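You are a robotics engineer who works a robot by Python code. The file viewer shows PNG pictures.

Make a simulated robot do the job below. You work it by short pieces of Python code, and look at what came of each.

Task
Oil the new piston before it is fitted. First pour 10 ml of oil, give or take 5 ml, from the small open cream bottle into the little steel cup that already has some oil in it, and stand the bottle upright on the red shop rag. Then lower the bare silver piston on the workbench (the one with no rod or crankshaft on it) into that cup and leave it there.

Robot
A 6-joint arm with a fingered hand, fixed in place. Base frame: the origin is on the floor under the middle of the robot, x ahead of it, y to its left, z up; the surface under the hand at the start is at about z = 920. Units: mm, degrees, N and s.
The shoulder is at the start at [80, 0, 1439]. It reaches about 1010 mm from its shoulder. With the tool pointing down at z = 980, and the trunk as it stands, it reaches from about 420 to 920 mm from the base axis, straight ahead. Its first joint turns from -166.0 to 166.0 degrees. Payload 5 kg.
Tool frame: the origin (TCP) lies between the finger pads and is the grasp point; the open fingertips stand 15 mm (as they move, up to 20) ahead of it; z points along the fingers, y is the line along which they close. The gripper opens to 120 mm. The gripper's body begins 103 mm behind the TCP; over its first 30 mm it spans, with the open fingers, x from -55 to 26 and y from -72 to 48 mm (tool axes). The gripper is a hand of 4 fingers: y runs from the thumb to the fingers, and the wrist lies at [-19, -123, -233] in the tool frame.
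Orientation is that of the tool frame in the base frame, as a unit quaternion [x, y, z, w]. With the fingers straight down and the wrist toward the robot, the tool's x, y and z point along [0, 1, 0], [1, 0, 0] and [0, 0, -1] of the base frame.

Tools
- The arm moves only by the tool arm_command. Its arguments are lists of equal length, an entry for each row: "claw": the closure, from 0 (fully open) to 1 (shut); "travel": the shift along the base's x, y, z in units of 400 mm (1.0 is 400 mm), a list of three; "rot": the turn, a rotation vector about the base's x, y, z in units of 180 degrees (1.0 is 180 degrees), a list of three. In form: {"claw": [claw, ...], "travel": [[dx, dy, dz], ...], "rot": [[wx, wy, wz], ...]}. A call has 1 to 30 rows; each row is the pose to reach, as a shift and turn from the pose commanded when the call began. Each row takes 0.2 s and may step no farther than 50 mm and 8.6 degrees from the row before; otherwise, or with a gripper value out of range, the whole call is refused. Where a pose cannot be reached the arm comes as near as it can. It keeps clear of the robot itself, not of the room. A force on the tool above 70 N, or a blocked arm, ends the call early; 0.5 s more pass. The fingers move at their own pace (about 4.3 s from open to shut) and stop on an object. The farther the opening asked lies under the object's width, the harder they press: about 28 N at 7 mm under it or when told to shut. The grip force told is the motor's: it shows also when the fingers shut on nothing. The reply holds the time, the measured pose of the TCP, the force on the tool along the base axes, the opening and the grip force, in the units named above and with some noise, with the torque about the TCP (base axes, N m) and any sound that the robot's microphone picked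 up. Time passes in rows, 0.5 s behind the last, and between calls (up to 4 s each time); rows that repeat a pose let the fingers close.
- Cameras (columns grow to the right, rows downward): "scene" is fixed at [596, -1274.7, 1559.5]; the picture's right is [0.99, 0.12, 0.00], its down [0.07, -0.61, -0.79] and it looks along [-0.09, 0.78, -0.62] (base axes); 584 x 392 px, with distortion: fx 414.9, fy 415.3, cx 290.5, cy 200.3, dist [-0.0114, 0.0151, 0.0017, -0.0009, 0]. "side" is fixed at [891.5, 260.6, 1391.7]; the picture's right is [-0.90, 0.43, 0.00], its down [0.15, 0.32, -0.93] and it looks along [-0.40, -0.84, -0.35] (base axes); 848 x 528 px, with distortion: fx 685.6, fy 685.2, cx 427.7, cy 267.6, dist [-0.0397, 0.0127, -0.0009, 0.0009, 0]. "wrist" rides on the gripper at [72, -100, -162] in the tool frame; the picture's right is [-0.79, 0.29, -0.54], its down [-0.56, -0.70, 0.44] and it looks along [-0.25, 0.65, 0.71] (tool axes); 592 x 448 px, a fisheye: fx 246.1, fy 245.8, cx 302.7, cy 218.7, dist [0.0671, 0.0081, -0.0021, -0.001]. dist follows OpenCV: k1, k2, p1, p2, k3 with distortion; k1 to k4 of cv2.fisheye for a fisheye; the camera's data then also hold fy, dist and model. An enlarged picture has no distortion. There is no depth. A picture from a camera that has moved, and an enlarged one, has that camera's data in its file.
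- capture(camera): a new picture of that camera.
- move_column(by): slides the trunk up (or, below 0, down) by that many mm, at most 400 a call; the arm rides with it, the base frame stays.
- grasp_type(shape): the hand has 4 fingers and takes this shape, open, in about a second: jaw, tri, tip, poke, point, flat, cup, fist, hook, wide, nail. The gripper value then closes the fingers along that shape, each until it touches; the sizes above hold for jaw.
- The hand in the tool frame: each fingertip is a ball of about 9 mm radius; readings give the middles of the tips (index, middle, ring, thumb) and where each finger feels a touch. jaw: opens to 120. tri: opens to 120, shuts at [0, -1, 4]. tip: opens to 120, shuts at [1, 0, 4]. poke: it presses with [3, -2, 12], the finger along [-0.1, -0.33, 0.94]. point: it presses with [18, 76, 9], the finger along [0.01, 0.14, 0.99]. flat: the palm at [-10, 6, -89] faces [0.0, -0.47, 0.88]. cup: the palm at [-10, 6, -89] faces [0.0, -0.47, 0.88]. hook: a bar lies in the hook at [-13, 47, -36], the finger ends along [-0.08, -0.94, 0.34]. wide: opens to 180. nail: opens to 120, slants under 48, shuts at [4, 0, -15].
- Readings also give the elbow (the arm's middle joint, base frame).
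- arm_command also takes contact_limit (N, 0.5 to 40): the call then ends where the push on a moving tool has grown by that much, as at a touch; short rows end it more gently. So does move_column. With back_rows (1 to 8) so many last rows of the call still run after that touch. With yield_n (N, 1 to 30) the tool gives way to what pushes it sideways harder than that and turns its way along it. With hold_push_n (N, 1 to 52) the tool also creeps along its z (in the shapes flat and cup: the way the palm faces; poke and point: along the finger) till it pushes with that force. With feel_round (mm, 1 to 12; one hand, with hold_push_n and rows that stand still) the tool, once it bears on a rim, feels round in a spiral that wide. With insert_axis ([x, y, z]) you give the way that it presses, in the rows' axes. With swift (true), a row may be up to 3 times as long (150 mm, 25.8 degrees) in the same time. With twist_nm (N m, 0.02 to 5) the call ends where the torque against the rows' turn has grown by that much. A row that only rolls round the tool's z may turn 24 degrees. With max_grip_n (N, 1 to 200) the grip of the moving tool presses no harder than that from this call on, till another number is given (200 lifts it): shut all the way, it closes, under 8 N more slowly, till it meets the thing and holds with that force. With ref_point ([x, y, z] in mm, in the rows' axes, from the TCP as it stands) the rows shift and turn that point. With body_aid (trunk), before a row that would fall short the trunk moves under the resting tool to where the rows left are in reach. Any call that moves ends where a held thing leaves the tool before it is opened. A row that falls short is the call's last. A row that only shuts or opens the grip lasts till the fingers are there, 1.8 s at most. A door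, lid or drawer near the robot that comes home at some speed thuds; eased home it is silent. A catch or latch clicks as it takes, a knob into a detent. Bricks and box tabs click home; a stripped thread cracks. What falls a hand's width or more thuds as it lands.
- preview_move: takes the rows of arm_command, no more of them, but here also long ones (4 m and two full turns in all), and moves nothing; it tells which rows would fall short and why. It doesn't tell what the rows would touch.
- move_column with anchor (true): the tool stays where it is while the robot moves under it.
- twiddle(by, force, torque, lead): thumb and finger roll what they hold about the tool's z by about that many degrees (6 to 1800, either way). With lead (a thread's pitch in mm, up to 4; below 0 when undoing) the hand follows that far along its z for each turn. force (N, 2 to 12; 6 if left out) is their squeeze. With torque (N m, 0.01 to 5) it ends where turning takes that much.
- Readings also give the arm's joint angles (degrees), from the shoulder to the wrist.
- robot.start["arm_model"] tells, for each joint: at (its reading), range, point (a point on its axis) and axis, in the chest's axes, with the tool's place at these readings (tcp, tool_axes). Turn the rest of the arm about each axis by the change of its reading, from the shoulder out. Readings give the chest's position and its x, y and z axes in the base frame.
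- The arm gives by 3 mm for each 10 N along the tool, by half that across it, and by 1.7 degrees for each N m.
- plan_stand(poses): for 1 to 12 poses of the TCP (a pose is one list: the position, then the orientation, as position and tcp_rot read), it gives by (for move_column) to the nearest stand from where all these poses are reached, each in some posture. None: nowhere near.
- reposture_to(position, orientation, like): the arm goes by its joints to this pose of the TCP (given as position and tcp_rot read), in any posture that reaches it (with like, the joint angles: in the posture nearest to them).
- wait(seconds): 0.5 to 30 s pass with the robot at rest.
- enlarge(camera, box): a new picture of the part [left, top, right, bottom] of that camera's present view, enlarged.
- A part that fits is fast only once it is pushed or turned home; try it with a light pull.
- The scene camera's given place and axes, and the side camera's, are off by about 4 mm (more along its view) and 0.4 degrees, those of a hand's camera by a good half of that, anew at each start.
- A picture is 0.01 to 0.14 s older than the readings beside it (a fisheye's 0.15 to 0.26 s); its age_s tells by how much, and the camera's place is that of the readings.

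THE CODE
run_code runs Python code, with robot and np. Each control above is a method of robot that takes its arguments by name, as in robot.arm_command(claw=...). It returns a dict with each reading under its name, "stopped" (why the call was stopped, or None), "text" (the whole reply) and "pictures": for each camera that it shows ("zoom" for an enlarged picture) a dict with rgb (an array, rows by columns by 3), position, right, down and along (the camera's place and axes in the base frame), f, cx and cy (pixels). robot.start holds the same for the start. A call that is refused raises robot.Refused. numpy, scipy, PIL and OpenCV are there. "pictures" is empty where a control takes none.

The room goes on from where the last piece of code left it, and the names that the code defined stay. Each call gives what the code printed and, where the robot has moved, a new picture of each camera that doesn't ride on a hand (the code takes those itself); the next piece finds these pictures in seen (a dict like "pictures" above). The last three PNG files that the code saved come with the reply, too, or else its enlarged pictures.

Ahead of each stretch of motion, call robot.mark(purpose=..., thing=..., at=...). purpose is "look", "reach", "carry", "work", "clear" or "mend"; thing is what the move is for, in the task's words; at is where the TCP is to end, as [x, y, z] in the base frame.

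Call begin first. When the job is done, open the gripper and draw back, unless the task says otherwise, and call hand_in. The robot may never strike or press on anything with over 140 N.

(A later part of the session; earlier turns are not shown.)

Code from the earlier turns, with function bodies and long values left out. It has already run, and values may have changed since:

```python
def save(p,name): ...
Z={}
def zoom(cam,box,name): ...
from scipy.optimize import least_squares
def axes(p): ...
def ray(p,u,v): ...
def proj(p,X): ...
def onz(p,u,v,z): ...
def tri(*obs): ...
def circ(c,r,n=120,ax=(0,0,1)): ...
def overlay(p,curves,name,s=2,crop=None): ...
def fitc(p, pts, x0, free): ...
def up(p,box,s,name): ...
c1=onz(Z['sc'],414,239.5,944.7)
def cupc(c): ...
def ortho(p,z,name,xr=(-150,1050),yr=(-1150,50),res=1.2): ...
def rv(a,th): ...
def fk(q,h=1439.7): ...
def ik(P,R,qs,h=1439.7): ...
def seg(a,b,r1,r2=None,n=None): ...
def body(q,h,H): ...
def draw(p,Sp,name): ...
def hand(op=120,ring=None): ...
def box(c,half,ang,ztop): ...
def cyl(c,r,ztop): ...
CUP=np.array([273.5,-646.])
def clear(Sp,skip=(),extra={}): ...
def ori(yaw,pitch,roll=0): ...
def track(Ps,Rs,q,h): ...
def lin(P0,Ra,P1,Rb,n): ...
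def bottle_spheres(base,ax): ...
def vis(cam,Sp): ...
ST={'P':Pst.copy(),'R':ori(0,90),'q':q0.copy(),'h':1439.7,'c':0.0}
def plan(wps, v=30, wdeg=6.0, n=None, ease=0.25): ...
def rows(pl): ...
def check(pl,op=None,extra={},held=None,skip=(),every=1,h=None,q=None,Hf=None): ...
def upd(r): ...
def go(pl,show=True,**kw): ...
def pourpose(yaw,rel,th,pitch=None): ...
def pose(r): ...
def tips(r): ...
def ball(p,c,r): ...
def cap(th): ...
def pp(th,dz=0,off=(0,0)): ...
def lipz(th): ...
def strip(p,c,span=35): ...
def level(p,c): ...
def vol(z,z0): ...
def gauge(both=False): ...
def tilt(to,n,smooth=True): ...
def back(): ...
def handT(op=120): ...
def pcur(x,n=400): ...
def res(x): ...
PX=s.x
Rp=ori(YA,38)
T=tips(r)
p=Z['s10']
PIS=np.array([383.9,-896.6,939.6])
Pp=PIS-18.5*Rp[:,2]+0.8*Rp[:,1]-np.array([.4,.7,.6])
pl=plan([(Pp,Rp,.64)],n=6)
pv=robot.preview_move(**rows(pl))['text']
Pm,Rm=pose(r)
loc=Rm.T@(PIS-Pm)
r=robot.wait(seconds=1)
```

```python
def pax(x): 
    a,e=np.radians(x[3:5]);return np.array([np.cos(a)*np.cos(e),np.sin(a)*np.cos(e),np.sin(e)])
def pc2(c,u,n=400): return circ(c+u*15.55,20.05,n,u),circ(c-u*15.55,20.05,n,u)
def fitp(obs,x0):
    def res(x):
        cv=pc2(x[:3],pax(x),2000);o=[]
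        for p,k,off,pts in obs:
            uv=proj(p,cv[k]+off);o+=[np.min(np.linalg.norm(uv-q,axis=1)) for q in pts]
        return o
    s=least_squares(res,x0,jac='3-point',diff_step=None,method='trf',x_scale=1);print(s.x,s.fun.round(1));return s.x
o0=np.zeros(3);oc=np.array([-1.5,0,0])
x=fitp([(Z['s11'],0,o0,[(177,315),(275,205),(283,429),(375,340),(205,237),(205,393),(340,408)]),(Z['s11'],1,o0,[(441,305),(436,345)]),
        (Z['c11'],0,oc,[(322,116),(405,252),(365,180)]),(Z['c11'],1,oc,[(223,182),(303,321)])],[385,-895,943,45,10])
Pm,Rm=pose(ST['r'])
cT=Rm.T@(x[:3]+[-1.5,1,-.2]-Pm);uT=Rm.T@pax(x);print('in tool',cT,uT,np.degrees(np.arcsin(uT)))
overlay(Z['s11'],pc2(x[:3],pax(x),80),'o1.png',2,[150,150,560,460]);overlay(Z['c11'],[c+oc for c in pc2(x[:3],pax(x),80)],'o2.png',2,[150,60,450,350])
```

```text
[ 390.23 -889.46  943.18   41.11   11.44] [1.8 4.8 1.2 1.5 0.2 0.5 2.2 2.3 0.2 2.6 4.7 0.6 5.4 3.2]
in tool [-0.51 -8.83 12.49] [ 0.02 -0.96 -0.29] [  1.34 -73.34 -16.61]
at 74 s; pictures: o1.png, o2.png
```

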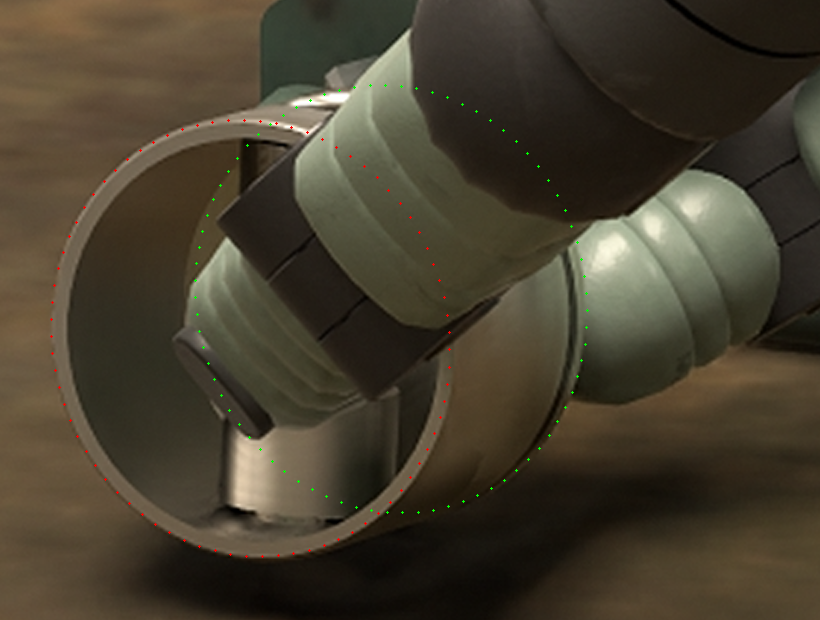

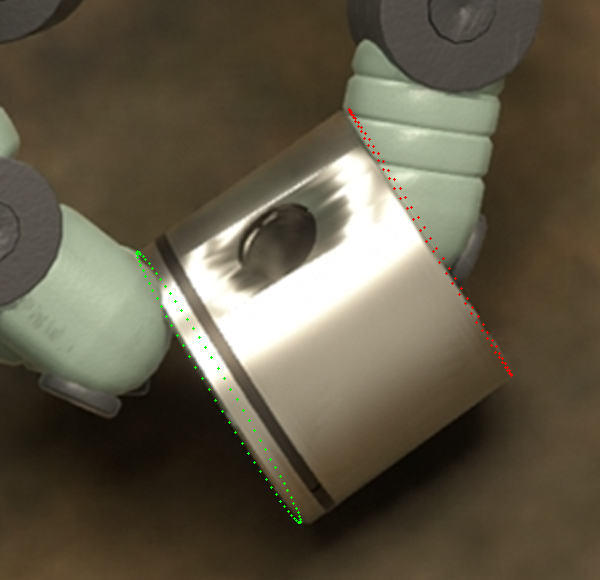

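```python
cT=np.array([-.5,-8.3,12.6])
def cuppose(yaw,z,roll=15,off=4):
    R=ori(yaw,90,-roll);u=R@uT;uh=np.r_[u[:2]/np.linalg.norm(u[:2]),0]
    return np.r_[CUP+[-.7,.8],z]-off*uh-R@cT,R
print(cuppose(-60,942)[1]@uT)
for dh in(70,90,110):
  for yaw in(-75,-61.5,-50):
    P,R=cuppose(yaw,942);h=1262.4+dh
    Q,E=track(*lin(Pp+[0,0,dh],Rp,P+[0,0,45],R,6),ST['q'],h);q,e=ik(P,R,Q[-1],h);A,B=body(q,h,handT(24));print(dh,yaw,Q[-1].round(),q.round(),E.max().round(1),clear(A,('cup','table')),clear(B))
```

```text
[0.88 0.48 0.03]
70 -75 [  59.   53.   57.  -56. -114.   83.] [  59.   51.   52.  -54. -111.   89.] 0.0 (37, 'tray') (71, 'studs')
70 -61.5 [  59.   46.   71.  -56. -108.   70.] [  59.   44.   67.  -54. -105.   75.] 0.0 (42, 'tray') (58, 'oldpis')
70 -50 [  59.   41.   80.  -53. -102.   60.] [ 59.  38.  77. -52. -99.  64.] 0.0 (46, 'collar') (53, 'table')
90 -75 [  59.   52.   55.  -55. -113.   86.] [  59.   51.   50.  -53. -109.   91.] 0.0 (37, 'tray') (78, 'studs')
90 -61.5 [  59.   45.   69.  -55. -107.   72.] [  59.   43.   65.  -54. -103.   77.] 0.0 (42, 'tray') (69, 'oldpis')
90 -50 [  59.   40.   79.  -52. -101.   62.] [ 59.  37.  75. -52. -97.  66.] 0.0 (46, 'collar') (64, 'oldpis')
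110 -75 [  59.   51.   53.  -54. -111.   88.] [  59.   50.   47.  -52. -107.   94.] 0.0 (37, 'tray') (86, 'studs')
110 -61.5 [  59.   44.   68.  -55. -105.   74.] [  59.   42.   63.  -53. -102.   80.] 0.0 (42, 'tray') (74, 'studs')
110 -50 [ 59.  39.  78. -52. -99.  64.] [ 59.  37.  73. -51. -95.  69.] 0.0 (46, 'collar') (74, 'oldpis')
at 74 s; pictures: none, as the robot has not moved
```

```python
YC=-59
Pd,Rd=cuppose(YC,942)
robot.mark(purpose='carry',thing='bare silver piston into the little steel cup',at=Pd.tolist())
r=robot.move_column(by=85);upd(r);print(r['text']);ST['P']=ST['P']+[0,0,85]
assert not r['stopped'] and r['opening']>18 and 'touch' in r['text']
HP=np.array([[*cT,26.]])
pl=plan([((320,-755,1032),ori(-60,66,-8),1),(Pd+[0,0,38],Rd,1)],v=24,wdeg=5)
check(pl,op=24,Hf=handT,held=HP,every=2)
pv=robot.preview_move(**rows(pl))['text'];print(pv);assert 'every row' in pv
r=go(pl)
Pm,Rm=pose(r);print('piston',Pm+Rm@cT,Rm@uT)
cv=pc2(Pm+Rm@cT,Rm@uT,50)
p=zoom('side',[475,225,575,310],'s12');overlay(p,cv,'s12.png',1)
p=zoom('scene',[140,190,210,255],'c12');overlay(p,cv,'c12.png',2)
p=zoom('wrist',[215,205,345,335],'w12')
```

```text
time: 75.6
position: [377.0, -884.5, 1036.1]
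tcp_rot: [0.775, -0.458, 0.375, 0.221]
contact_force: [0.5, -0.4, -0.2]
ft_torque: [0.0, 0.03, 0.01]
opening: 23.6
grasp_force: 7.7
shape: tri
fingertips: [[10.8, 17.7, 4.4], [-11.5, 17.9, 4.6], [-32.8, -5.3, -77.3], [0.5, -18.9, 1.4]]
touch: [[11.4, 11.6, 3.4], [-11.3, 10.7, 2.0], -, [2.0, -15.4, -0.4]]
joint angles: [64.6, 64.5, 0.0, 25.5, -48.6, -48.6, 124.4]
elbow: [247.2, -344.5, 1203.2]
trunk travel left (down, up): [-624.0, 216.0]
chest position: [0.7, -0.5, 1343.4]
chest axes: [[1.0, 0.0, -0.0003], [0.0, 1.0, 0.0006], [0.0003, -0.0006, 1.0]]
0 [ 375. -882. 1035.] [ 65.  64.  28. -48. -50. 123.] 0.0 step 3 0.7 (42, 'press') (116, 'beaker') (67, 'press')
2 [ 365. -858. 1035.] [ 64.  59.  40. -44. -60. 113.] 0.0 step 16 3.2 (53, 'press') (129, 'oldpis') (75, 'beaker')
4 [ 347. -816. 1034.] [ 63.  55.  52. -42. -73. 102.] 0.0 step 24 4.8 (71, 'press') (118, 'studs') (78, 'table')
6 [ 328. -773. 1033.] [ 62.  52.  60. -43. -85.  93.] 0.0 step 23 4.8 (94, 'beaker') (110, 'studs') (75, 'table')
8 [ 309. -732. 1029.] [ 61.  50.  65. -46. -94.  85.] 0.0 step 23 4.7 (85, 'cup') (103, 'studs') (66, 'cup')
10 [ 288. -692. 1015.] [  60.   47.   69.  -50. -100.   77.] 0.0 step 24 4.7 (53, 'cup') (93, 'studs') (31, 'cup')
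12 [ 271. -660. 1000.] [  59.   45.   71.  -54. -104.   71.] 0.0 step 16 3.2 (36, 'cup') (82, 'oldpis') (14, 'cup')
14 [ 266. -650.  994.] [  59.   44.   72.  -55. -106.   70.] 0.0 step 3 0.6 (30, 'cup') (77, 'oldpis') (8, 'cup')
every row is in reach
fingertips at the last pose, as now bent (base frame): [[256.0, -668.0, 996.0], [245.0, -650.0, 996.0], [271.0, -609.0, 1070.0], [282.0, -641.0, 988.0]]
time: 79.3
position: [266.8, -650.6, 994.9]
tcp_rot: [0.863, -0.487, -0.063, 0.114]
contact_force: [0.0, -0.4, -0.8]
ft_torque: [-0.05, 0.02, -0.04]
opening: 20.1
grasp_force: 10.0
shape: tri
fingertips: [[11.2, 17.1, 4.5], [-11.6, 17.1, 3.9], [-32.8, -5.3, -77.3], [0.6, -18.4, 2.3]]
touch: [[11.3, 9.9, 2.4], [-11.5, 10.3, 3.4], -, [-0.2, -15.0, 1.9]]
joint angles: [58.6, 43.7, 0.0, 71.7, -54.8, -105.4, 69.7]
elbow: [241.6, -265.1, 1079.4]
joints allow a turn about the tool's z of: [20.0, -190.0]
trunk travel left (down, up): [-624.0, 216.0]
chest position: [0.5, 0.0, 1343.4]
chest axes: [[1.0, 0.0, -0.0001], [0.0, 1.0, 0.0002], [0.0001, -0.0002, 1.0]]
cmd [ 265.51 -650.06  994.32]
piston [ 270.63 -647.74  980.58] [0.87 0.5  0.03]
s12 (527, 848, 3) {'position': array([ 891.5,  260.6, 1391.7]), 'right': array([-0.9 ,  0.43,  0.  ]), 'down': array([ 0.15,  0.32, -0.93]), 'along': array([-0.4 , -0.84, -0.35]), 'f': 4239.4, 'cx': -178.5, 'cy': 263.8, 'age_s': 0.033}
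c12 (391, 584, 3) {'position': array([  596. , -1274.7,  1559.5]), 'right': array([0.99, 0.12, 0.  ]), 'down': array([ 0.07, -0.61, -0.79]), 'along': array([-0.09,  0.78, -0.62]), 'f': 2496.4, 'cx': 986.9, 'cy': 62.6, 'age_s': 0.021}
w12 (592, 592, 3) {'position': array([ 421.6, -639.8, 1125.4]), 'right': array([-0.53,  0.61,  0.6 ]), 'down': array([ 0.19,  0.77, -0.61]), 'along': array([-0.83, -0.21, -0.52]), 'f': 1021.5, 'cx': 402.7, 'cy': 58.6, 'age_s': 0.214}
at 79 s; pictures: scene, side, s12.png, c12.png, w12.png
```

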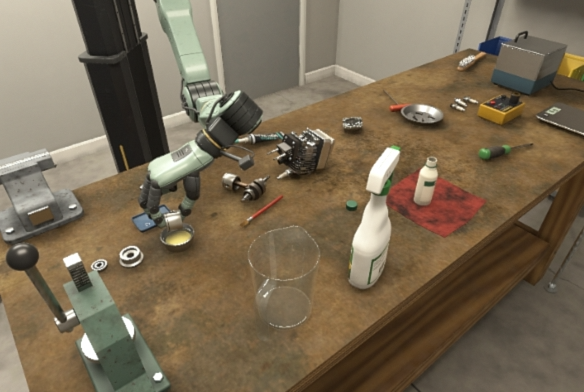

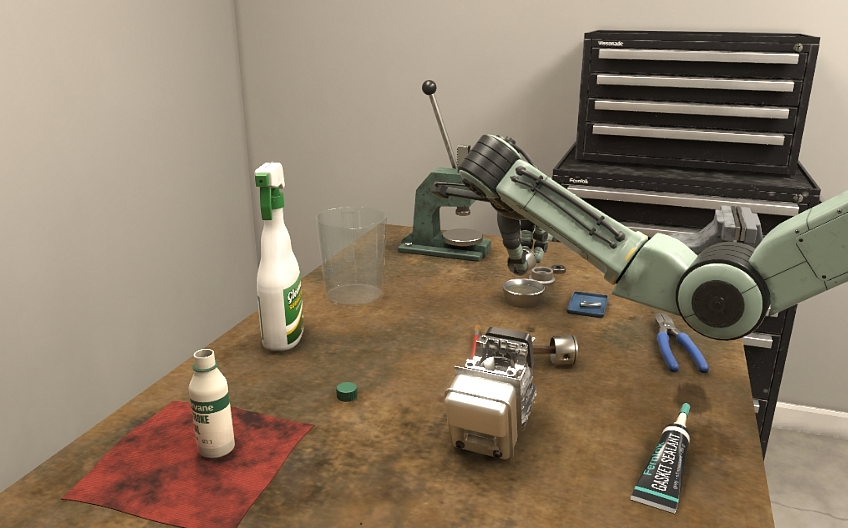

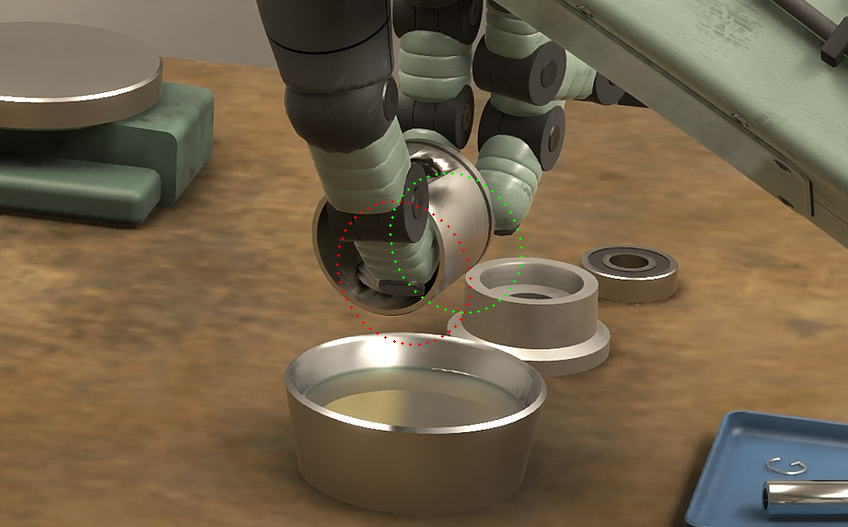

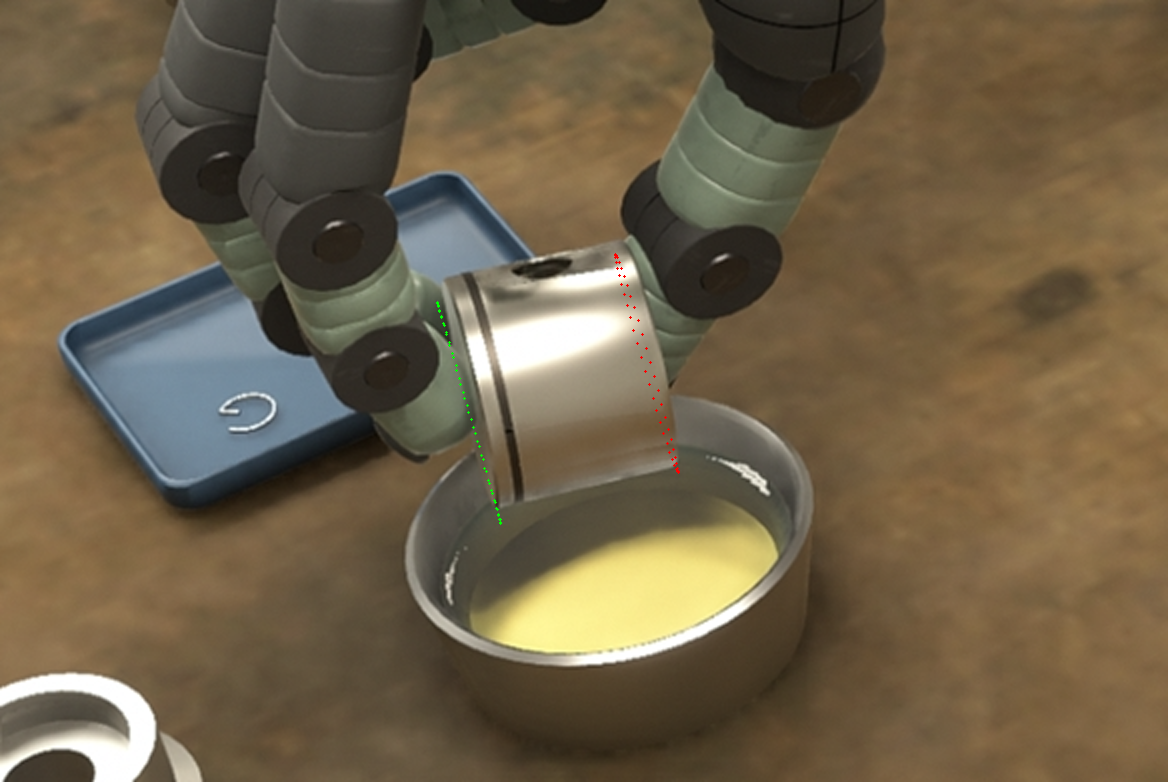

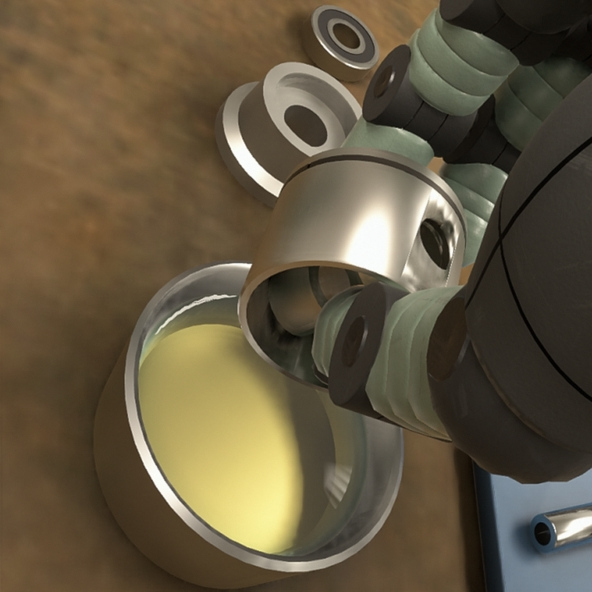

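```python
T=tips(ST['r']);print(T)
p=zoom('side',[495,232,555,282],'s13')
p=zoom('scene',[150,200,195,235],'c13')
p=zoom('wrist',[255,225,325,295],'w13')
```

```text
[[ 257.46 -669.33  995.  ]
 [ 245.8  -649.74  995.52]
 [ 271.23 -609.4  1068.13]
 [ 281.82 -642.24  987.92]]
s13 (527, 848, 3) {'position': array([ 891.5,  260.6, 1391.7]), 'right': array([-0.9 ,  0.43,  0.  ]), 'down': array([ 0.15,  0.32, -0.93]), 'along': array([-0.4 , -0.84, -0.35]), 'f': 7204.9, 'cx': -598.9, 'cy': 374.5, 'age_s': 0.033}
c13 (391, 584, 3) {'position': array([  596. , -1274.7,  1559.5]), 'right': array([0.99, 0.12, 0.  ]), 'down': array([ 0.07, -0.61, -0.79]), 'along': array([-0.09,  0.78, -0.62]), 'f': 4638.6, 'cx': 1611.1, 'cy': 4.6, 'age_s': 0.021}
w13 (592, 592, 3) {'position': array([ 421.6, -639.8, 1125.4]), 'right': array([-0.53,  0.61,  0.6 ]), 'down': array([ 0.19,  0.77, -0.61]), 'along': array([-0.83, -0.21, -0.52]), 'f': 1997.7, 'cx': 403.4, 'cy': -51.8, 'age_s': 0.214}
at 79 s; pictures: s13.png, c13.png, w13.png
```

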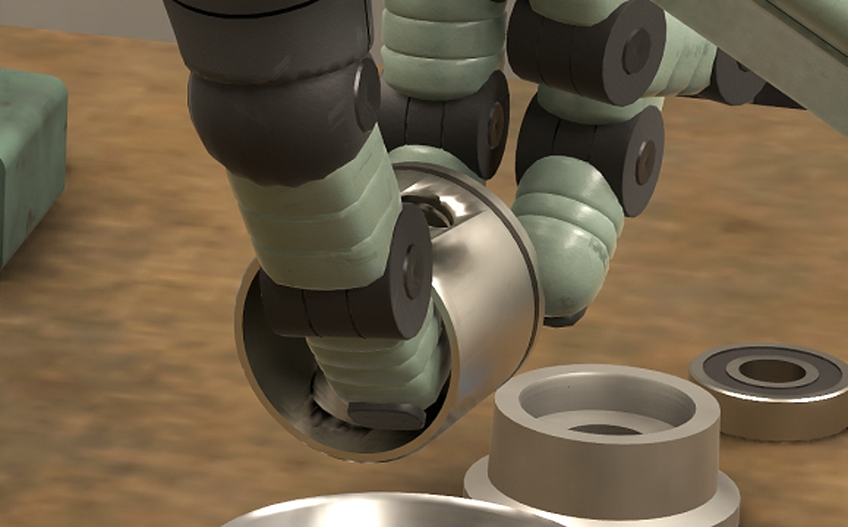

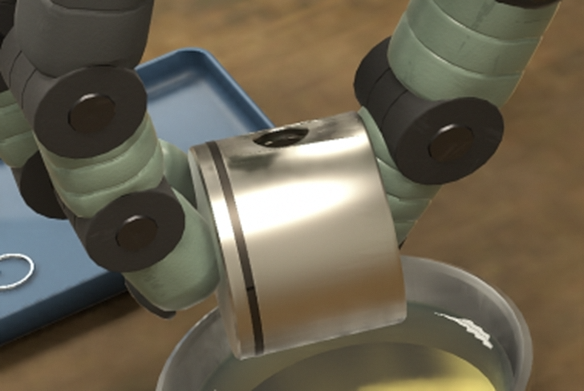

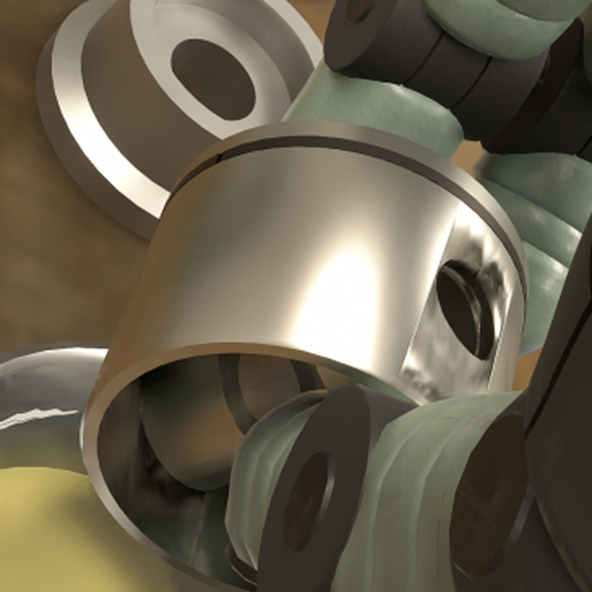

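```python
oc=np.array([-1.2,.6,0])
x=fitp([(Z['s13'],0,o0,[(234,325),(362,463),(460,372),(252,267),(270,411),(430,443),(449,318)]),(Z['s13'],1,o0,[(544,285),(420,160),(505,198)]),
        (Z['c13'],0,oc,[(357,111),(406,318),(396,220)]),(Z['c13'],1,oc,[(190,146),(244,359),(226,240)])],[275,-652,987,30,0])
cP,uP=x[:3],pax(x)
Pm,Rm=pose(ST['r'])
# camera frame -> hand readings offset
dcam=np.array([-1.3,.8,-.2])
cT=Rm.T@(cP+dcam-Pm);uT=Rm.T@uP;print('in tool',cT,uT)
uh=np.r_[uP[:2]/np.linalg.norm(uP[:2]),0];vh=np.cross([0,0,1],uh);L=np.array([uh,vh,[0,0,1]])
print('tips rel piston (u,v,z)',(T-cP-dcam)@L.T)
print('cup rel piston',L@(c1-cP))
p=Z['s13'];overlay(p,list(pc2(cP,uP,80))+[ball(p,t-dcam,9) for t in T],'o1.png',2,[180,90,680,490]);p=Z['c13'];overlay(p,[c+oc for c in pc2(cP,uP,80)]+[ball(p,t-dcam+oc,9) for t in T],'o2.png',2)
```

```text
[ 276.05 -653.17  988.83   31.72   -3.86] [0.4 1.4 2.4 1.3 1.6 1.8 3.6 0.  1.2 3.4 2.3 0.1 2.7 2.1 3.9 2.7]
in tool [ 5.61 -7.31  4.55] [-0.01 -0.98 -0.19]
tips rel piston (u,v,z) [[-23.62  -5.34   6.37]
 [-23.24  17.46   6.9 ]
 [ 19.6   38.4   79.5 ]
 [ 11.35   4.9   -0.7 ]]
cup rel piston [  2.16   7.14 -44.13]
at 79 s; pictures: o1.png, o2.png
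```

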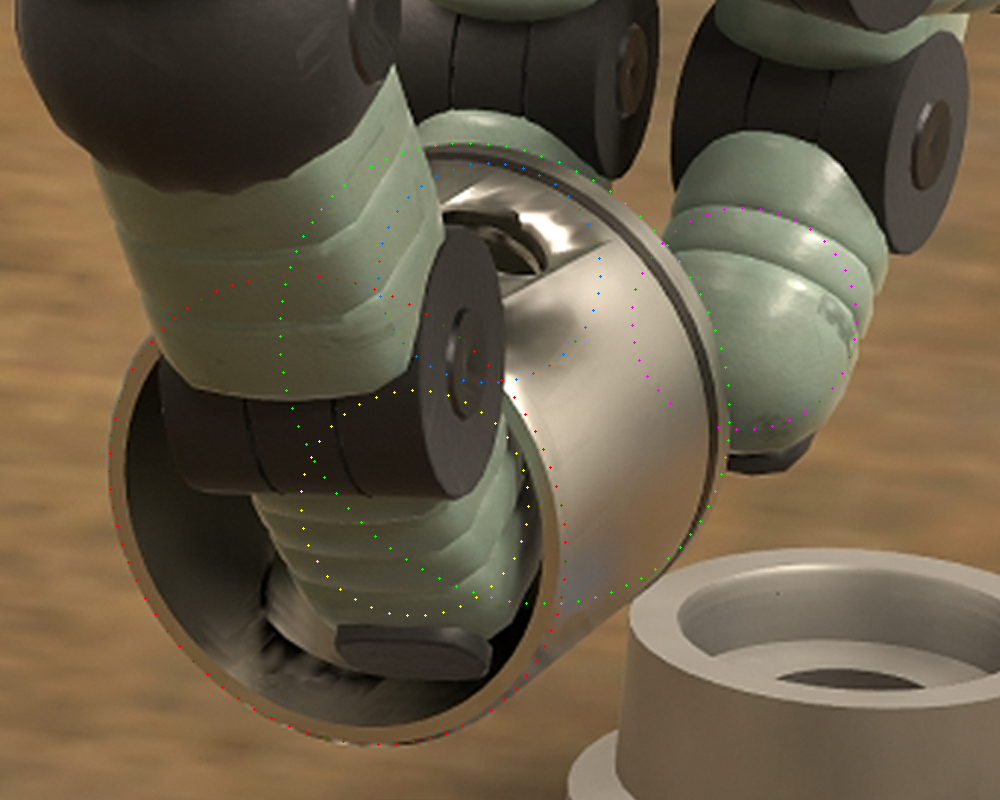

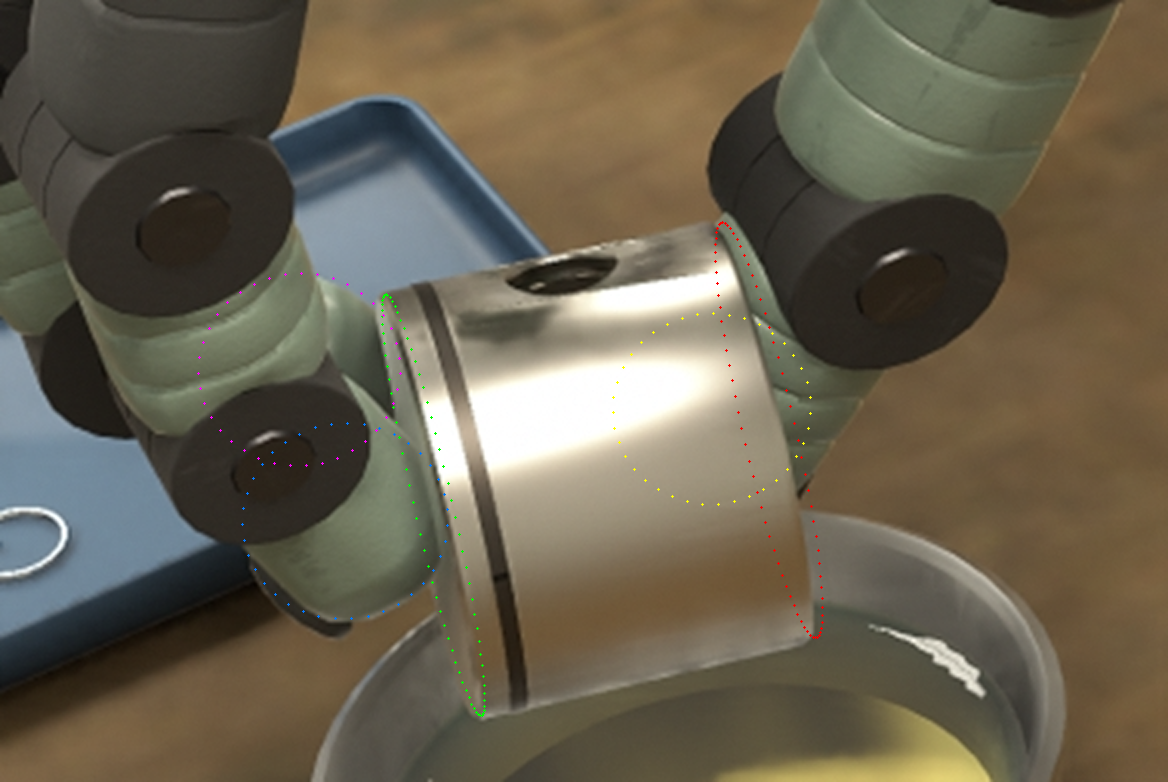

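```python
xT=Rm[:,0]
def joint(ps,pc,sg=1):
    def f(y):
        return np.r_[proj(Z['s13'],y[:3]-xT*y[3])[0]-ps,proj(Z['c13'],y[:3]+oc+xT*y[3])[0]-pc,(y[3]-9.5)*8]
    s=least_squares(f,[*cP,9.5]);return Rm.T@(s.x[:3]+dcam-Pm),s.x[3],s.fun.round(1)
print('thumb DIP',joint((413,270),(450,145)));print('index DIP',joint((496,125),(137,231)))
from scipy.optimize import minimize, differential_evolution
tD=joint((413,270),(450,145))[0];iD=joint((496,125),(137,231))[0]
def fing(op):
    k=(op-19)/31;dy=(op-19)/2
    th=np.array([.6,-18.4-dy,3.]);td=th+(1-k)*(tD-[.6,-18.4,3])+k*np.array([0,-11.6,-23.7])
    S=[seg(th,td,10,10.5,6)]
    for x_ in(11.2,-11.6):
        t=np.array([x_,17.1+dy,4.3]);d=t+(1-k)*(iD-[11.2,17.1,4.3])*[0,1,1]+k*np.array([0,10,-16]);S.append(seg(t,d,9,9.5,5))
    return np.vstack(S)
CC=(c1+dcam)[:2];print('cup',CC)
def segd(p,a,b):
    a=np.array(a);b=np.array(b);t=np.clip((p-a)@(b-a)/((b-a)@(b-a)),0,1);return np.linalg.norm(p-a-np.outer(t,b-a),axis=1)
def cupd(X): return segd(np.c_[np.linalg.norm(X[:,:2]-CC,axis=1),X[:,2]],(30.6,920),(34.85,944))-1.15
def pisd(X,c,u):
    a=(X-c)@u;p=np.c_[np.linalg.norm(X-c-np.outer(a,u),axis=1),a]
    return np.minimum(segd(p,(19.3,-15),(19.3,14.8)),segd(p,(0,-16),(19.3,-15)))-.75
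def place(y,gap=0):
    R=rv(uh,y[3])@rv(-vh,y[2])@Rm;u=R@uT
    c=np.r_[CC,922+gap+20*np.sqrt(1-u[2]**2)+15.5*abs(u[2])]+y[0]*uh+y[1]*vh
    return c-R@cT,R,c,u
def score(y,gap=0):
    P,R,c,u=place(y,gap);F=fing(19);d=cupd(F[:,:3]@R.T+P)-F[:,3]
    X=np.vstack(pc2(c,u,40));dp=(33.7-(944.7-np.minimum(X[:,2],945))*.18-np.linalg.norm(X[:,:2]-CC,axis=1)).min()
    return np.array([d[:6].min(),d[6:11].min(),d[11:].min(),dp])
for tl in(-6,0,4,8,14):
  for pt in(0,10,20,30):
    s=minimize(lambda y:-score([*y,tl,pt]).min(),[1,-3],method='Nelder-Mead');print(tl,pt,s.x.round(1),score([*s.x,tl,pt]).round(1),'tilt',np.degrees(np.arcsin(place([*s.x,tl,pt])[3][2])).round(1))
```

```text
thumb DIP (array([  0.56, -30.04, -19.89]), np.float64(10.527138978904919), array([-6.9,  5.8, -7.6, -7.5,  8.2]))
index DIP (array([ 11.82,  26.62, -11.06]), np.float64(9.734637013039228), array([-1.6,  1.5, -1.7, -1.7,  1.9]))
cup [ 272.83 -645.17]
-6 0 [-0.2 -5.9] [3. 3. 3. 3.] tilt -9.9
-6 10 [-0.5  1.2] [3.5 3.5 3.5 6.6] tilt -9.7
-6 20 [-0.1  4. ] [3.4 3.4 5.8 4.5] tilt -9.3
-6 30 [0.4 5.3] [3.1 3.1 8.  3.1] tilt -8.5
0 0 [ 3.3 -4.4] [2.1 3.4 2.1 2.1] tilt -3.9
0 10 [ 2.8 -2.2] [3.  3.  3.  4.1] tilt -3.8
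0 20 [2.3 2.8] [3.3 3.3 3.3 4. ] tilt -3.6
0 30 [2.9 3.6] [2.9 2.9 6.  2.9] tilt -3.3
4 0 [ 5.2 -3.2] [1.7 4.3 1.7 1.7] tilt 0.1
4 10 [ 4.6 -2.5] [2.5 3.1 2.5 2.5] tilt 0.1
4 20 [4.3 0.8] [3. 3. 3. 4.] tilt 0.1
4 30 [4.9 2.3] [2.5 2.5 5.3 2.5] tilt 0.1
8 0 [ 6.7 -1.9] [2.1 5.2 1.6 1.6] tilt 4.1
8 10 [ 6.5 -1.1] [2.8 4.5 2.4 2.4] tilt 4.1
8 20 [ 6.2 -0.2] [3.3 3.3 3.8 3.3] tilt 3.9
8 30 [ 7.1 -0.3] [2.6 2.6 6.8 2.6] tilt 3.6
14 0 [ 7.6 -1.8] [3.6 4.7 1.1 1.1] tilt 10.1
14 10 [ 6.8 -1.5] [4.8 3.1 2.  2. ] tilt 10.0
14 20 [ 7.1 -0.4] [4.7 2.6 3.3 2.6] tilt 9.5
14 30 [ 8.3 -0.8] [3.9 1.6 6.4 1.6] tilt 8.8
at 79 s; pictures: none, as the robot has not moved
```

```python
y=[1.8,1.0,-1,14];print(score(y))
Pd,Rd,cd,ud=place(y);print(Pd,cd,ud)
pl=plan([(Pd+[0,0,20],Rd,1)],n=7)
check(pl,op=20,Hf=handT,every=3)
pv=robot.preview_move(**rows((pl[0]+[Pd,Pd+[0,0,30]],pl[1]+[Rd]*2,pl[2]+[1]*2)))['text'];print(pv);assert 'every row' in pv
robot.mark(purpose='carry',thing='bare silver piston into the little steel cup',at=Pd.tolist())
r=go(pl)
Pn,Rn=pose(r);print('piston',Pn+Rn@cT,Rn@uT)
cv=pc2(Pn+Rn@cT-dcam,Rn@uT,50)
p=zoom('side',[490,245,560,310],'s14');overlay(p,cv,'s14.png',1)
p=zoom('scene',[150,205,204,255],'c14');overlay(p,[c+oc for c in cv],'c14.png',2)
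p=zoom('wrist',[225,205,345,325],'w14')
```

```text
[3.42 3.12 2.73 5.81]
[ 266.88 -642.99  950.76] [ 273.83 -643.37  943.21] [ 0.84  0.54 -0.08]
0 [ 266. -650.  993.] [  59.   44.   71.  -55. -106.   69.] 0.0 step 1 0.8 (29, 'cup') (77, 'oldpis') 
3 [ 266. -646.  980.] [  58.   47.   63.  -56. -107.   67.] 0.0 step 5 2.6 (17, 'cup') (73, 'studs') 
6 [ 267. -643.  971.] [  58.   50.   55.  -57. -108.   67.] 0.0 step 1 0.8 (7, 'cup') (70, 'studs') 
every row is in reach
fingertips at the last pose, as now bent (base frame): [[258.0, -661.0, 980.0], [247.0, -642.0, 986.0], [283.0, -617.0, 1061.0], [281.0, -632.0, 974.0]]
time: 81.0
position: [267.8, -643.3, 971.6]
tcp_rot: [0.865, -0.468, -0.173, 0.061]
contact_force: [0.6, -0.4, -0.6]
ft_torque: [0.0, -0.03, -0.03]
opening: 20.1
grasp_force: 10.0
shape: tri
fingertips: [[11.2, 17.1, 4.5], [-11.6, 17.1, 3.9], [-32.8, -5.3, -77.3], [0.6, -18.4, 2.3]]
touch: [[10.6, 10.2, 3.3], [-12.5, 10.2, 2.8], -, [-0.3, -16.1, 2.3]]
joint angles: [58.0, 49.8, 0.0, 54.9, -56.6, -107.5, 66.9]
elbow: [257.0, -286.2, 1111.4]
joints allow a turn about the tool's z of: [20.0, -160.0]
trunk travel left (down, up): [-624.0, 216.0]
chest position: [0.5, -0.2, 1343.4]
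chest axes: [[1.0, 0.0, 0.0], [0.0, 1.0, 0.0004], [0.0, -0.0004, 1.0]]
cmd [ 266.88 -642.99  970.76]
piston [ 274.76 -643.65  964.05] [ 0.84  0.54 -0.08]
s14 (527, 848, 3) {'position': array([ 891.5,  260.6, 1391.7]), 'right': array([-0.9 ,  0.43,  0.  ]), 'down': array([ 0.15,  0.32, -0.93]), 'along': array([-0.4 , -0.84, -0.35]), 'f': 5547.2, 'cx': -363.9, 'cy': 182.8, 'age_s': 0.038}
c14 (391, 584, 3) {'position': array([  596. , -1274.7,  1559.5]), 'right': array([0.99, 0.12, 0.  ]), 'down': array([ 0.07, -0.61, -0.79]), 'along': array([-0.09,  0.78, -0.62]), 'f': 3248.6, 'cx': 1180.5, 'cy': -36.4, 'age_s': 0.026}
w14 (592, 592, 3) {'position': array([ 441.6, -657.2, 1077.4]), 'right': array([-0.43,  0.46,  0.77]), 'down': array([ 0.11,  0.88, -0.47]), 'along': array([-0.9 , -0.11, -0.43]), 'f': 1125.7, 'cx': 385.8, 'cy': 64.6, 'age_s': 0.186}
at 81 s; pictures: scene, side, s14.png, c14.png, w14.png
```

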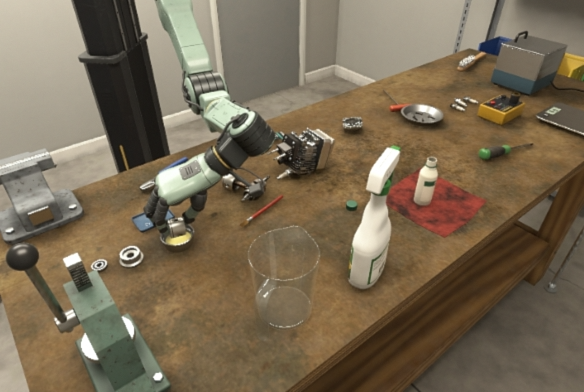

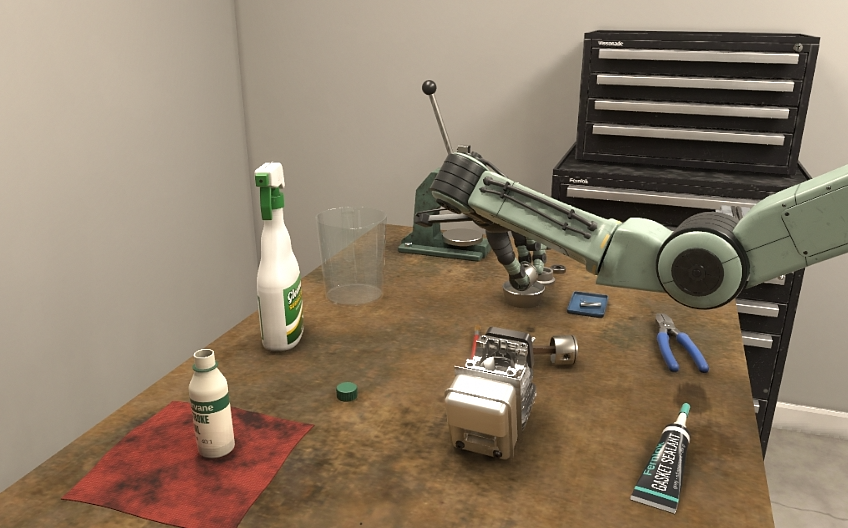

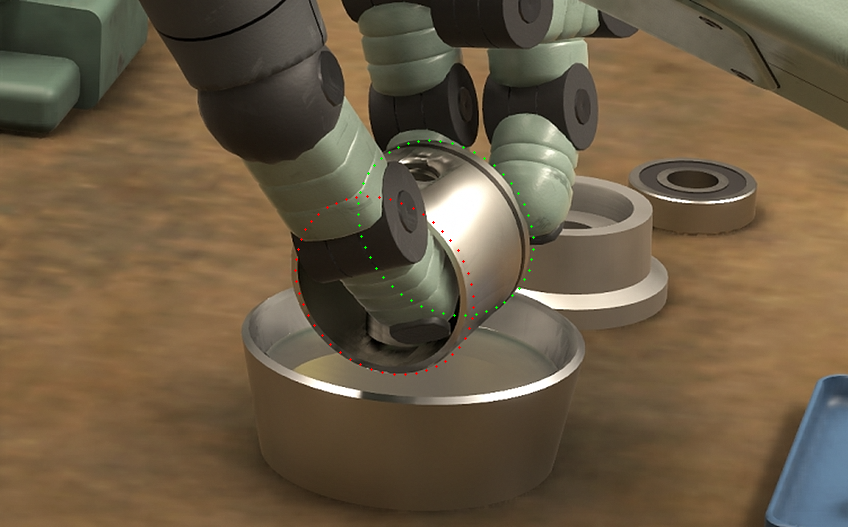

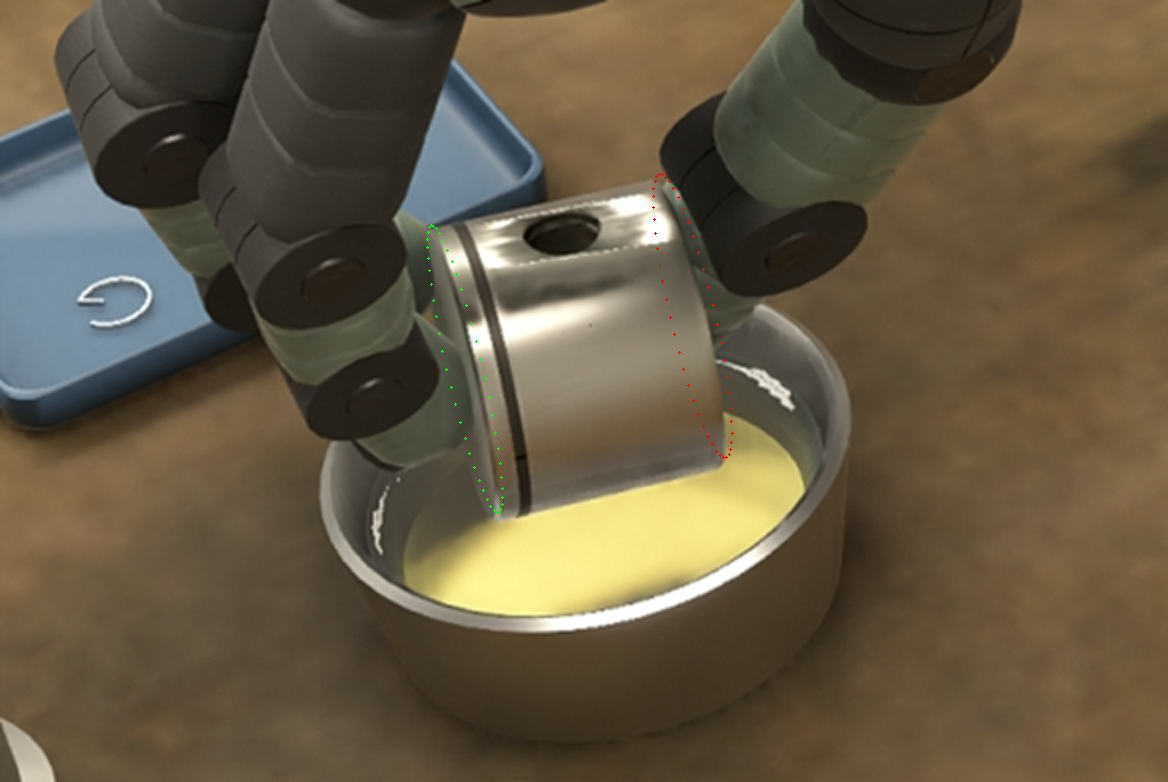

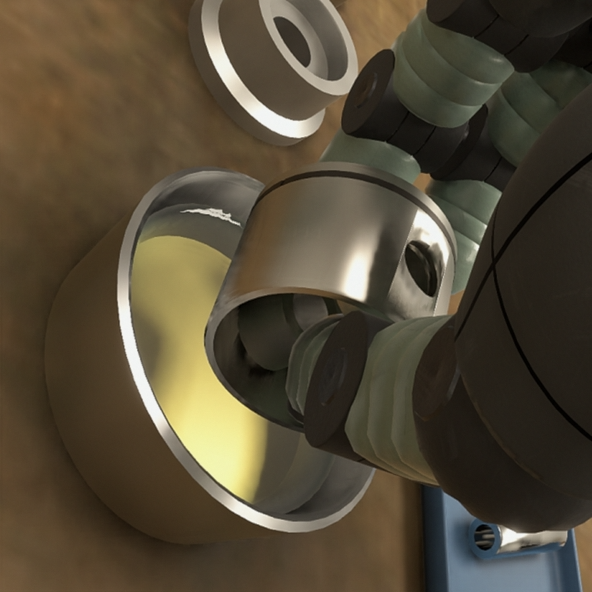

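```python
Pc0=ST['P'].copy();dz=np.array([2.5,5,7.5,10,12.5,14.5,16.2,17.6,18.8,19.8,20.8,21.8,22.8])
adj=np.array([-1.2,.8,0])
r=go(([Pc0-[0,0,d]+adj*min(1,d/10) for d in dz],[Rd]*len(dz),[1]*len(dz)),contact_limit=2.0)
Pn,Rn=pose(r);print('piston',Pn+Rn@cT,Rn@uT)
p=zoom('side',[490,250,560,312],'s15');p=zoom('scene',[150,210,204,255],'c15');p=zoom('wrist',[225,205,345,325],'w15')
```

```text
STOPPED stopped in row 13: the force on the tool changed by as much as was asked; the commanded pose now lies on the row's line, as far along as the tool got
time: 84.1
position: [267.4, -642.4, 951.5]
tcp_rot: [0.865, -0.467, -0.172, 0.061]
contact_force: [0.1, 0.3, 1.3]
ft_torque: [0.04, -0.01, -0.02]
opening: 19.7
grasp_force: 10.0
shape: tri
fingertips: [[11.3, 17.1, 5.0], [-10.9, 16.8, 3.6], [-32.8, -5.3, -77.3], [0.6, -18.4, 2.3]]
touch: [[12.1, 10.6, 4.0], [-11.5, 11.6, 3.0], -, [-0.2, -14.8, 2.5]]
joint angles: [58.0, 48.9, 0.0, 53.4, -55.9, -106.1, 69.0]
elbow: [253.9, -282.9, 1105.2]
joints allow a turn about the tool's z of: [20.0, -160.0]
trunk travel left (down, up): [-624.0, 216.0]
chest position: [0.5, 0.2, 1345.5]
chest axes: [[1.0, 0.0, 0.0], [0.0, 1.0, 0.0001], [0.0, -0.0001, 1.0]]
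stopped in row 13: the force on the tool changed by as much as was asked; the commanded pose now lies on the row's line, as far along as the tool got
cmd [ 267.4 -642.4  951.5]
piston [ 274.37 -642.74  943.96] [ 0.84  0.54 -0.08]
s15 (527, 848, 3) {'position': array([ 891.5,  260.6, 1391.7]), 'right': array([-0.9 ,  0.43,  0.  ]), 'down': array([ 0.15,  0.32, -0.93]), 'along': array([-0.4 , -0.84, -0.35]), 'f': 5816.3, 'cx': -402.1, 'cy': 149.0, 'age_s': 0.043}
c15 (391, 584, 3) {'position': array([  596. , -1274.7,  1559.5]), 'right': array([0.99, 0.12, 0.  ]), 'down': array([ 0.07, -0.61, -0.79]), 'along': array([-0.09,  0.78, -0.62]), 'f': 3606.9, 'cx': 1278.1, 'cy': -83.6, 'age_s': 0.031}
w15 (592, 592, 3) {'position': array([ 440.7, -655.9, 1059.3]), 'right': array([-0.43,  0.46,  0.77]), 'down': array([ 0.11,  0.88, -0.46]), 'along': array([-0.89, -0.11, -0.43]), 'f': 1125.7, 'cx': 385.8, 'cy': 64.6, 'age_s': 0.191}
at 84 s; pictures: scene, side, s15.png, c15.png, w15.png
```

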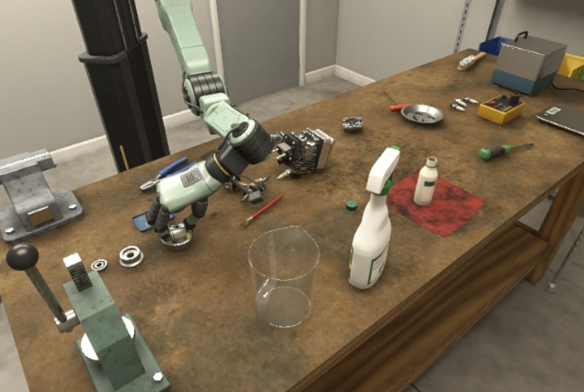

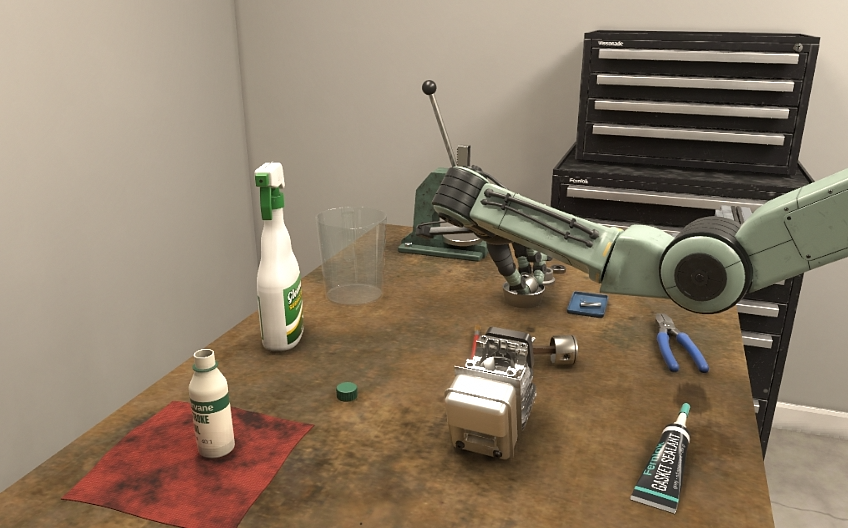

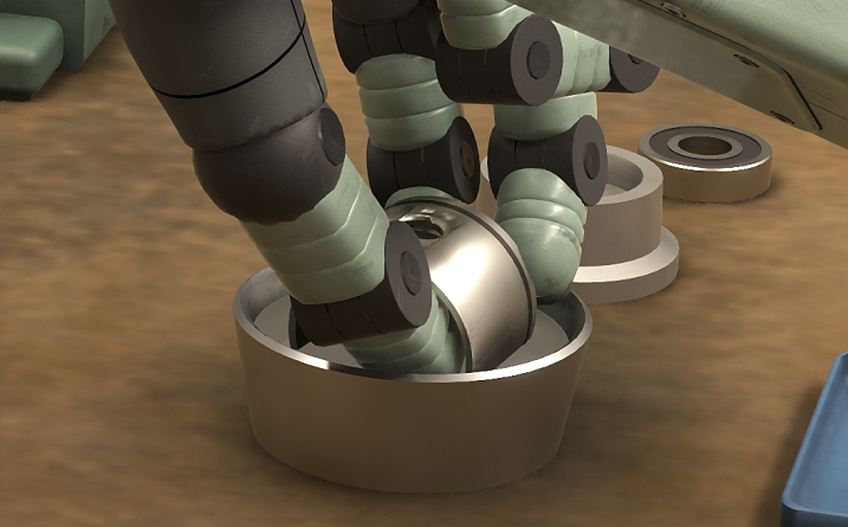

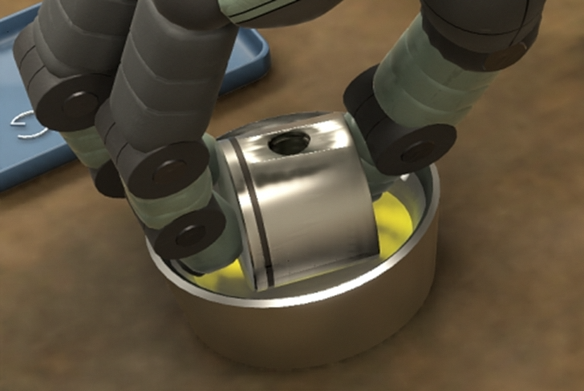

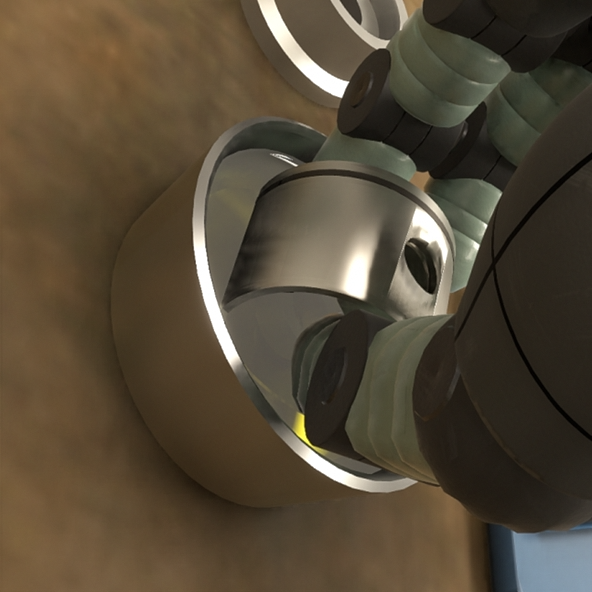

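```python
cs=Pn+Rn@cT;us=Rn@uT;us[2]=0;us/=np.linalg.norm(us);cs=cs-[0,0,1.2]-us*1.2;vs=np.cross([0,0,1],us)
def rel(op,du,dv,dz):
    F=fing(op);X=F[:,:3]@Rn.T+Pn+us*du+vs*dv+[0,0,dz]
    a=cupd(X)-F[:,3];b=pisd(X,cs,us)-F[:,3]
    return np.array([a[:6].min(),b[:6].min(),a[6:].min(),b[6:].min()])
print('thumb-cup, thumb-piston, fingers-cup, fingers-piston')
for op,du,dv,dz in[(19,0,0,0),(23,-.3,0,1),(27,-.7,0,2.5),(31,-.5,0,4.5),(35,0,0,6.5),(39,0,0,9),(43,0,0,11.5),(47,0,0,14.5),(51,0,0,18),(55,0,0,23),(59,0,0,30),(63,0,0,40),(67,0,0,52)]:
    print(op,dz,rel(op,du,dv,dz).round(1),rel(op-3,du,dv,dz).round(1),rel(op+3,du,dv,dz).round(1))
```

```text
thumb-cup, thumb-piston, fingers-cup, fingers-piston
19 0 [ 3.4 -0.2  3.6 -3. ] [ 4.7 -1.5  3.9 -4.4] [ 2.2  1.1  3.  -1.5]
23 1 [ 2.7  0.8  2.9 -0.7] [ 3.9 -0.6  3.9 -2.1] [1.4 2.  1.9 0.8]
27 2.5 [2.2 1.  2.3 1.8] [ 3.5 -0.1  3.1  0.4] [0.8 2.2 1.7 3.3]
31 4.5 [1.7 1.6 3.3 3.7] [2.9 0.2 3.8 2.2] [0.5 2.7 3.  5.1]
35 6.5 [0.8 2.  4.9 5.2] [2.2 0.8 5.2 3.7] [-0.5  3.2  4.8  6.7]
39 9 [0.9 1.9 7.3 7.3] [2.1 0.9 7.2 5.8] [-0.5  3.   7.4  8.7]
43 11.5 [ 0.6  1.9 10.   9.5] [1.9 0.6 9.8 8. ] [-0.7  3.2 10.3 10.9]
47 14.5 [ 1.3  2.1 13.4 12.1] [ 2.4  0.7 13.1 10.6] [ 0.2  3.5 13.9 13.6]
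51 18 [ 3.1  2.8 17.5 15.3] [ 4.   1.3 17.1 13.8] [ 2.3  4.3 18.1 16.8]
55 23 [ 7.   4.2 23.2 19.6] [ 7.6  2.8 22.7 18.2] [ 6.4  5.7 23.8 21. ]
59 30 [13.2  7.5 30.9 25.6] [13.7  6.3 30.4 24.3] [12.8  8.7 31.6 27. ]
63 40 [22.7 14.1 41.6 34.4] [23.1 13.3 41.  33.2] [22.3 15.  42.3 35.7]
67 52 [34.2 23.8 54.3 45.5] [34.5 23.2 53.7 44.4] [33.9 24.3 54.9 46.7]
at 84 s; pictures: none, as the robot has not moved
```

```python
Pc0=ST['P'].copy();Rc0=ST['R'].copy()
ops=[23,27,31,35,39,43,47,51,55,59,63];dzs=[.7,2.4,4.7,7,9.5,12.1,15,18.5,23,28,33]
Pend=Pc0+[15,25,130]
robot.mark(purpose='clear',thing='piston in the little steel cup',at=Pend.tolist())
r=go(([Pc0+[0,0,d] for d in dzs],[Rc0]*len(dzs),[1-o/120 for o in ops]),contact_limit=6)
p=zoom('side',[490,245,560,312],'s16');p=zoom('scene',[150,205,204,255],'c16')
```

```text
time: 86.8
position: [264.8, -641.3, 984.5]
tcp_rot: [0.865, -0.467, -0.172, 0.061]
contact_force: [-0.9, -0.2, 0.6]
ft_torque: [0.0, 0.01, 0.03]
opening: 60.2
grasp_force: 0.0
shape: tri
fingertips: [[10.2, 40.3, 5.4], [-11.6, 39.8, 5.6], [-32.7, -8.2, -65.7], [-1.7, -42.5, 3.3]]
joint angles: [58.1, 49.8, 0.0, 57.2, -57.1, -108.6, 64.9]
elbow: [258.7, -285.4, 1109.6]
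joints allow a turn about the tool's z of: [20.0, -170.0]
trunk travel left (down, up): [-624.0, 216.0]
chest position: [0.5, 0.1, 1345.5]
chest axes: [[1.0, 0.0, 0.0], [0.0, 1.0, 0.0002], [0.0, -0.0002, 1.0]]
cmd [ 267.4 -642.4  984.5]
s16 (527, 848, 3) {'position': array([ 891.5,  260.6, 1391.7]), 'right': array([-0.9 ,  0.43,  0.  ]), 'down': array([ 0.15,  0.32, -0.93]), 'along': array([-0.4 , -0.84, -0.35]), 'f': 5381.2, 'cx': -340.3, 'cy': 177.2, 'age_s': 0.036}
c16 (391, 584, 3) {'position': array([  596. , -1274.7,  1559.5]), 'right': array([0.99, 0.12, 0.  ]), 'down': array([ 0.07, -0.61, -0.79]), 'along': array([-0.09,  0.78, -0.62]), 'f': 3248.6, 'cx': 1180.5, 'cy': -36.4, 'age_s': 0.024}
at 87 s; pictures: scene, side, s16.png, c16.png
```

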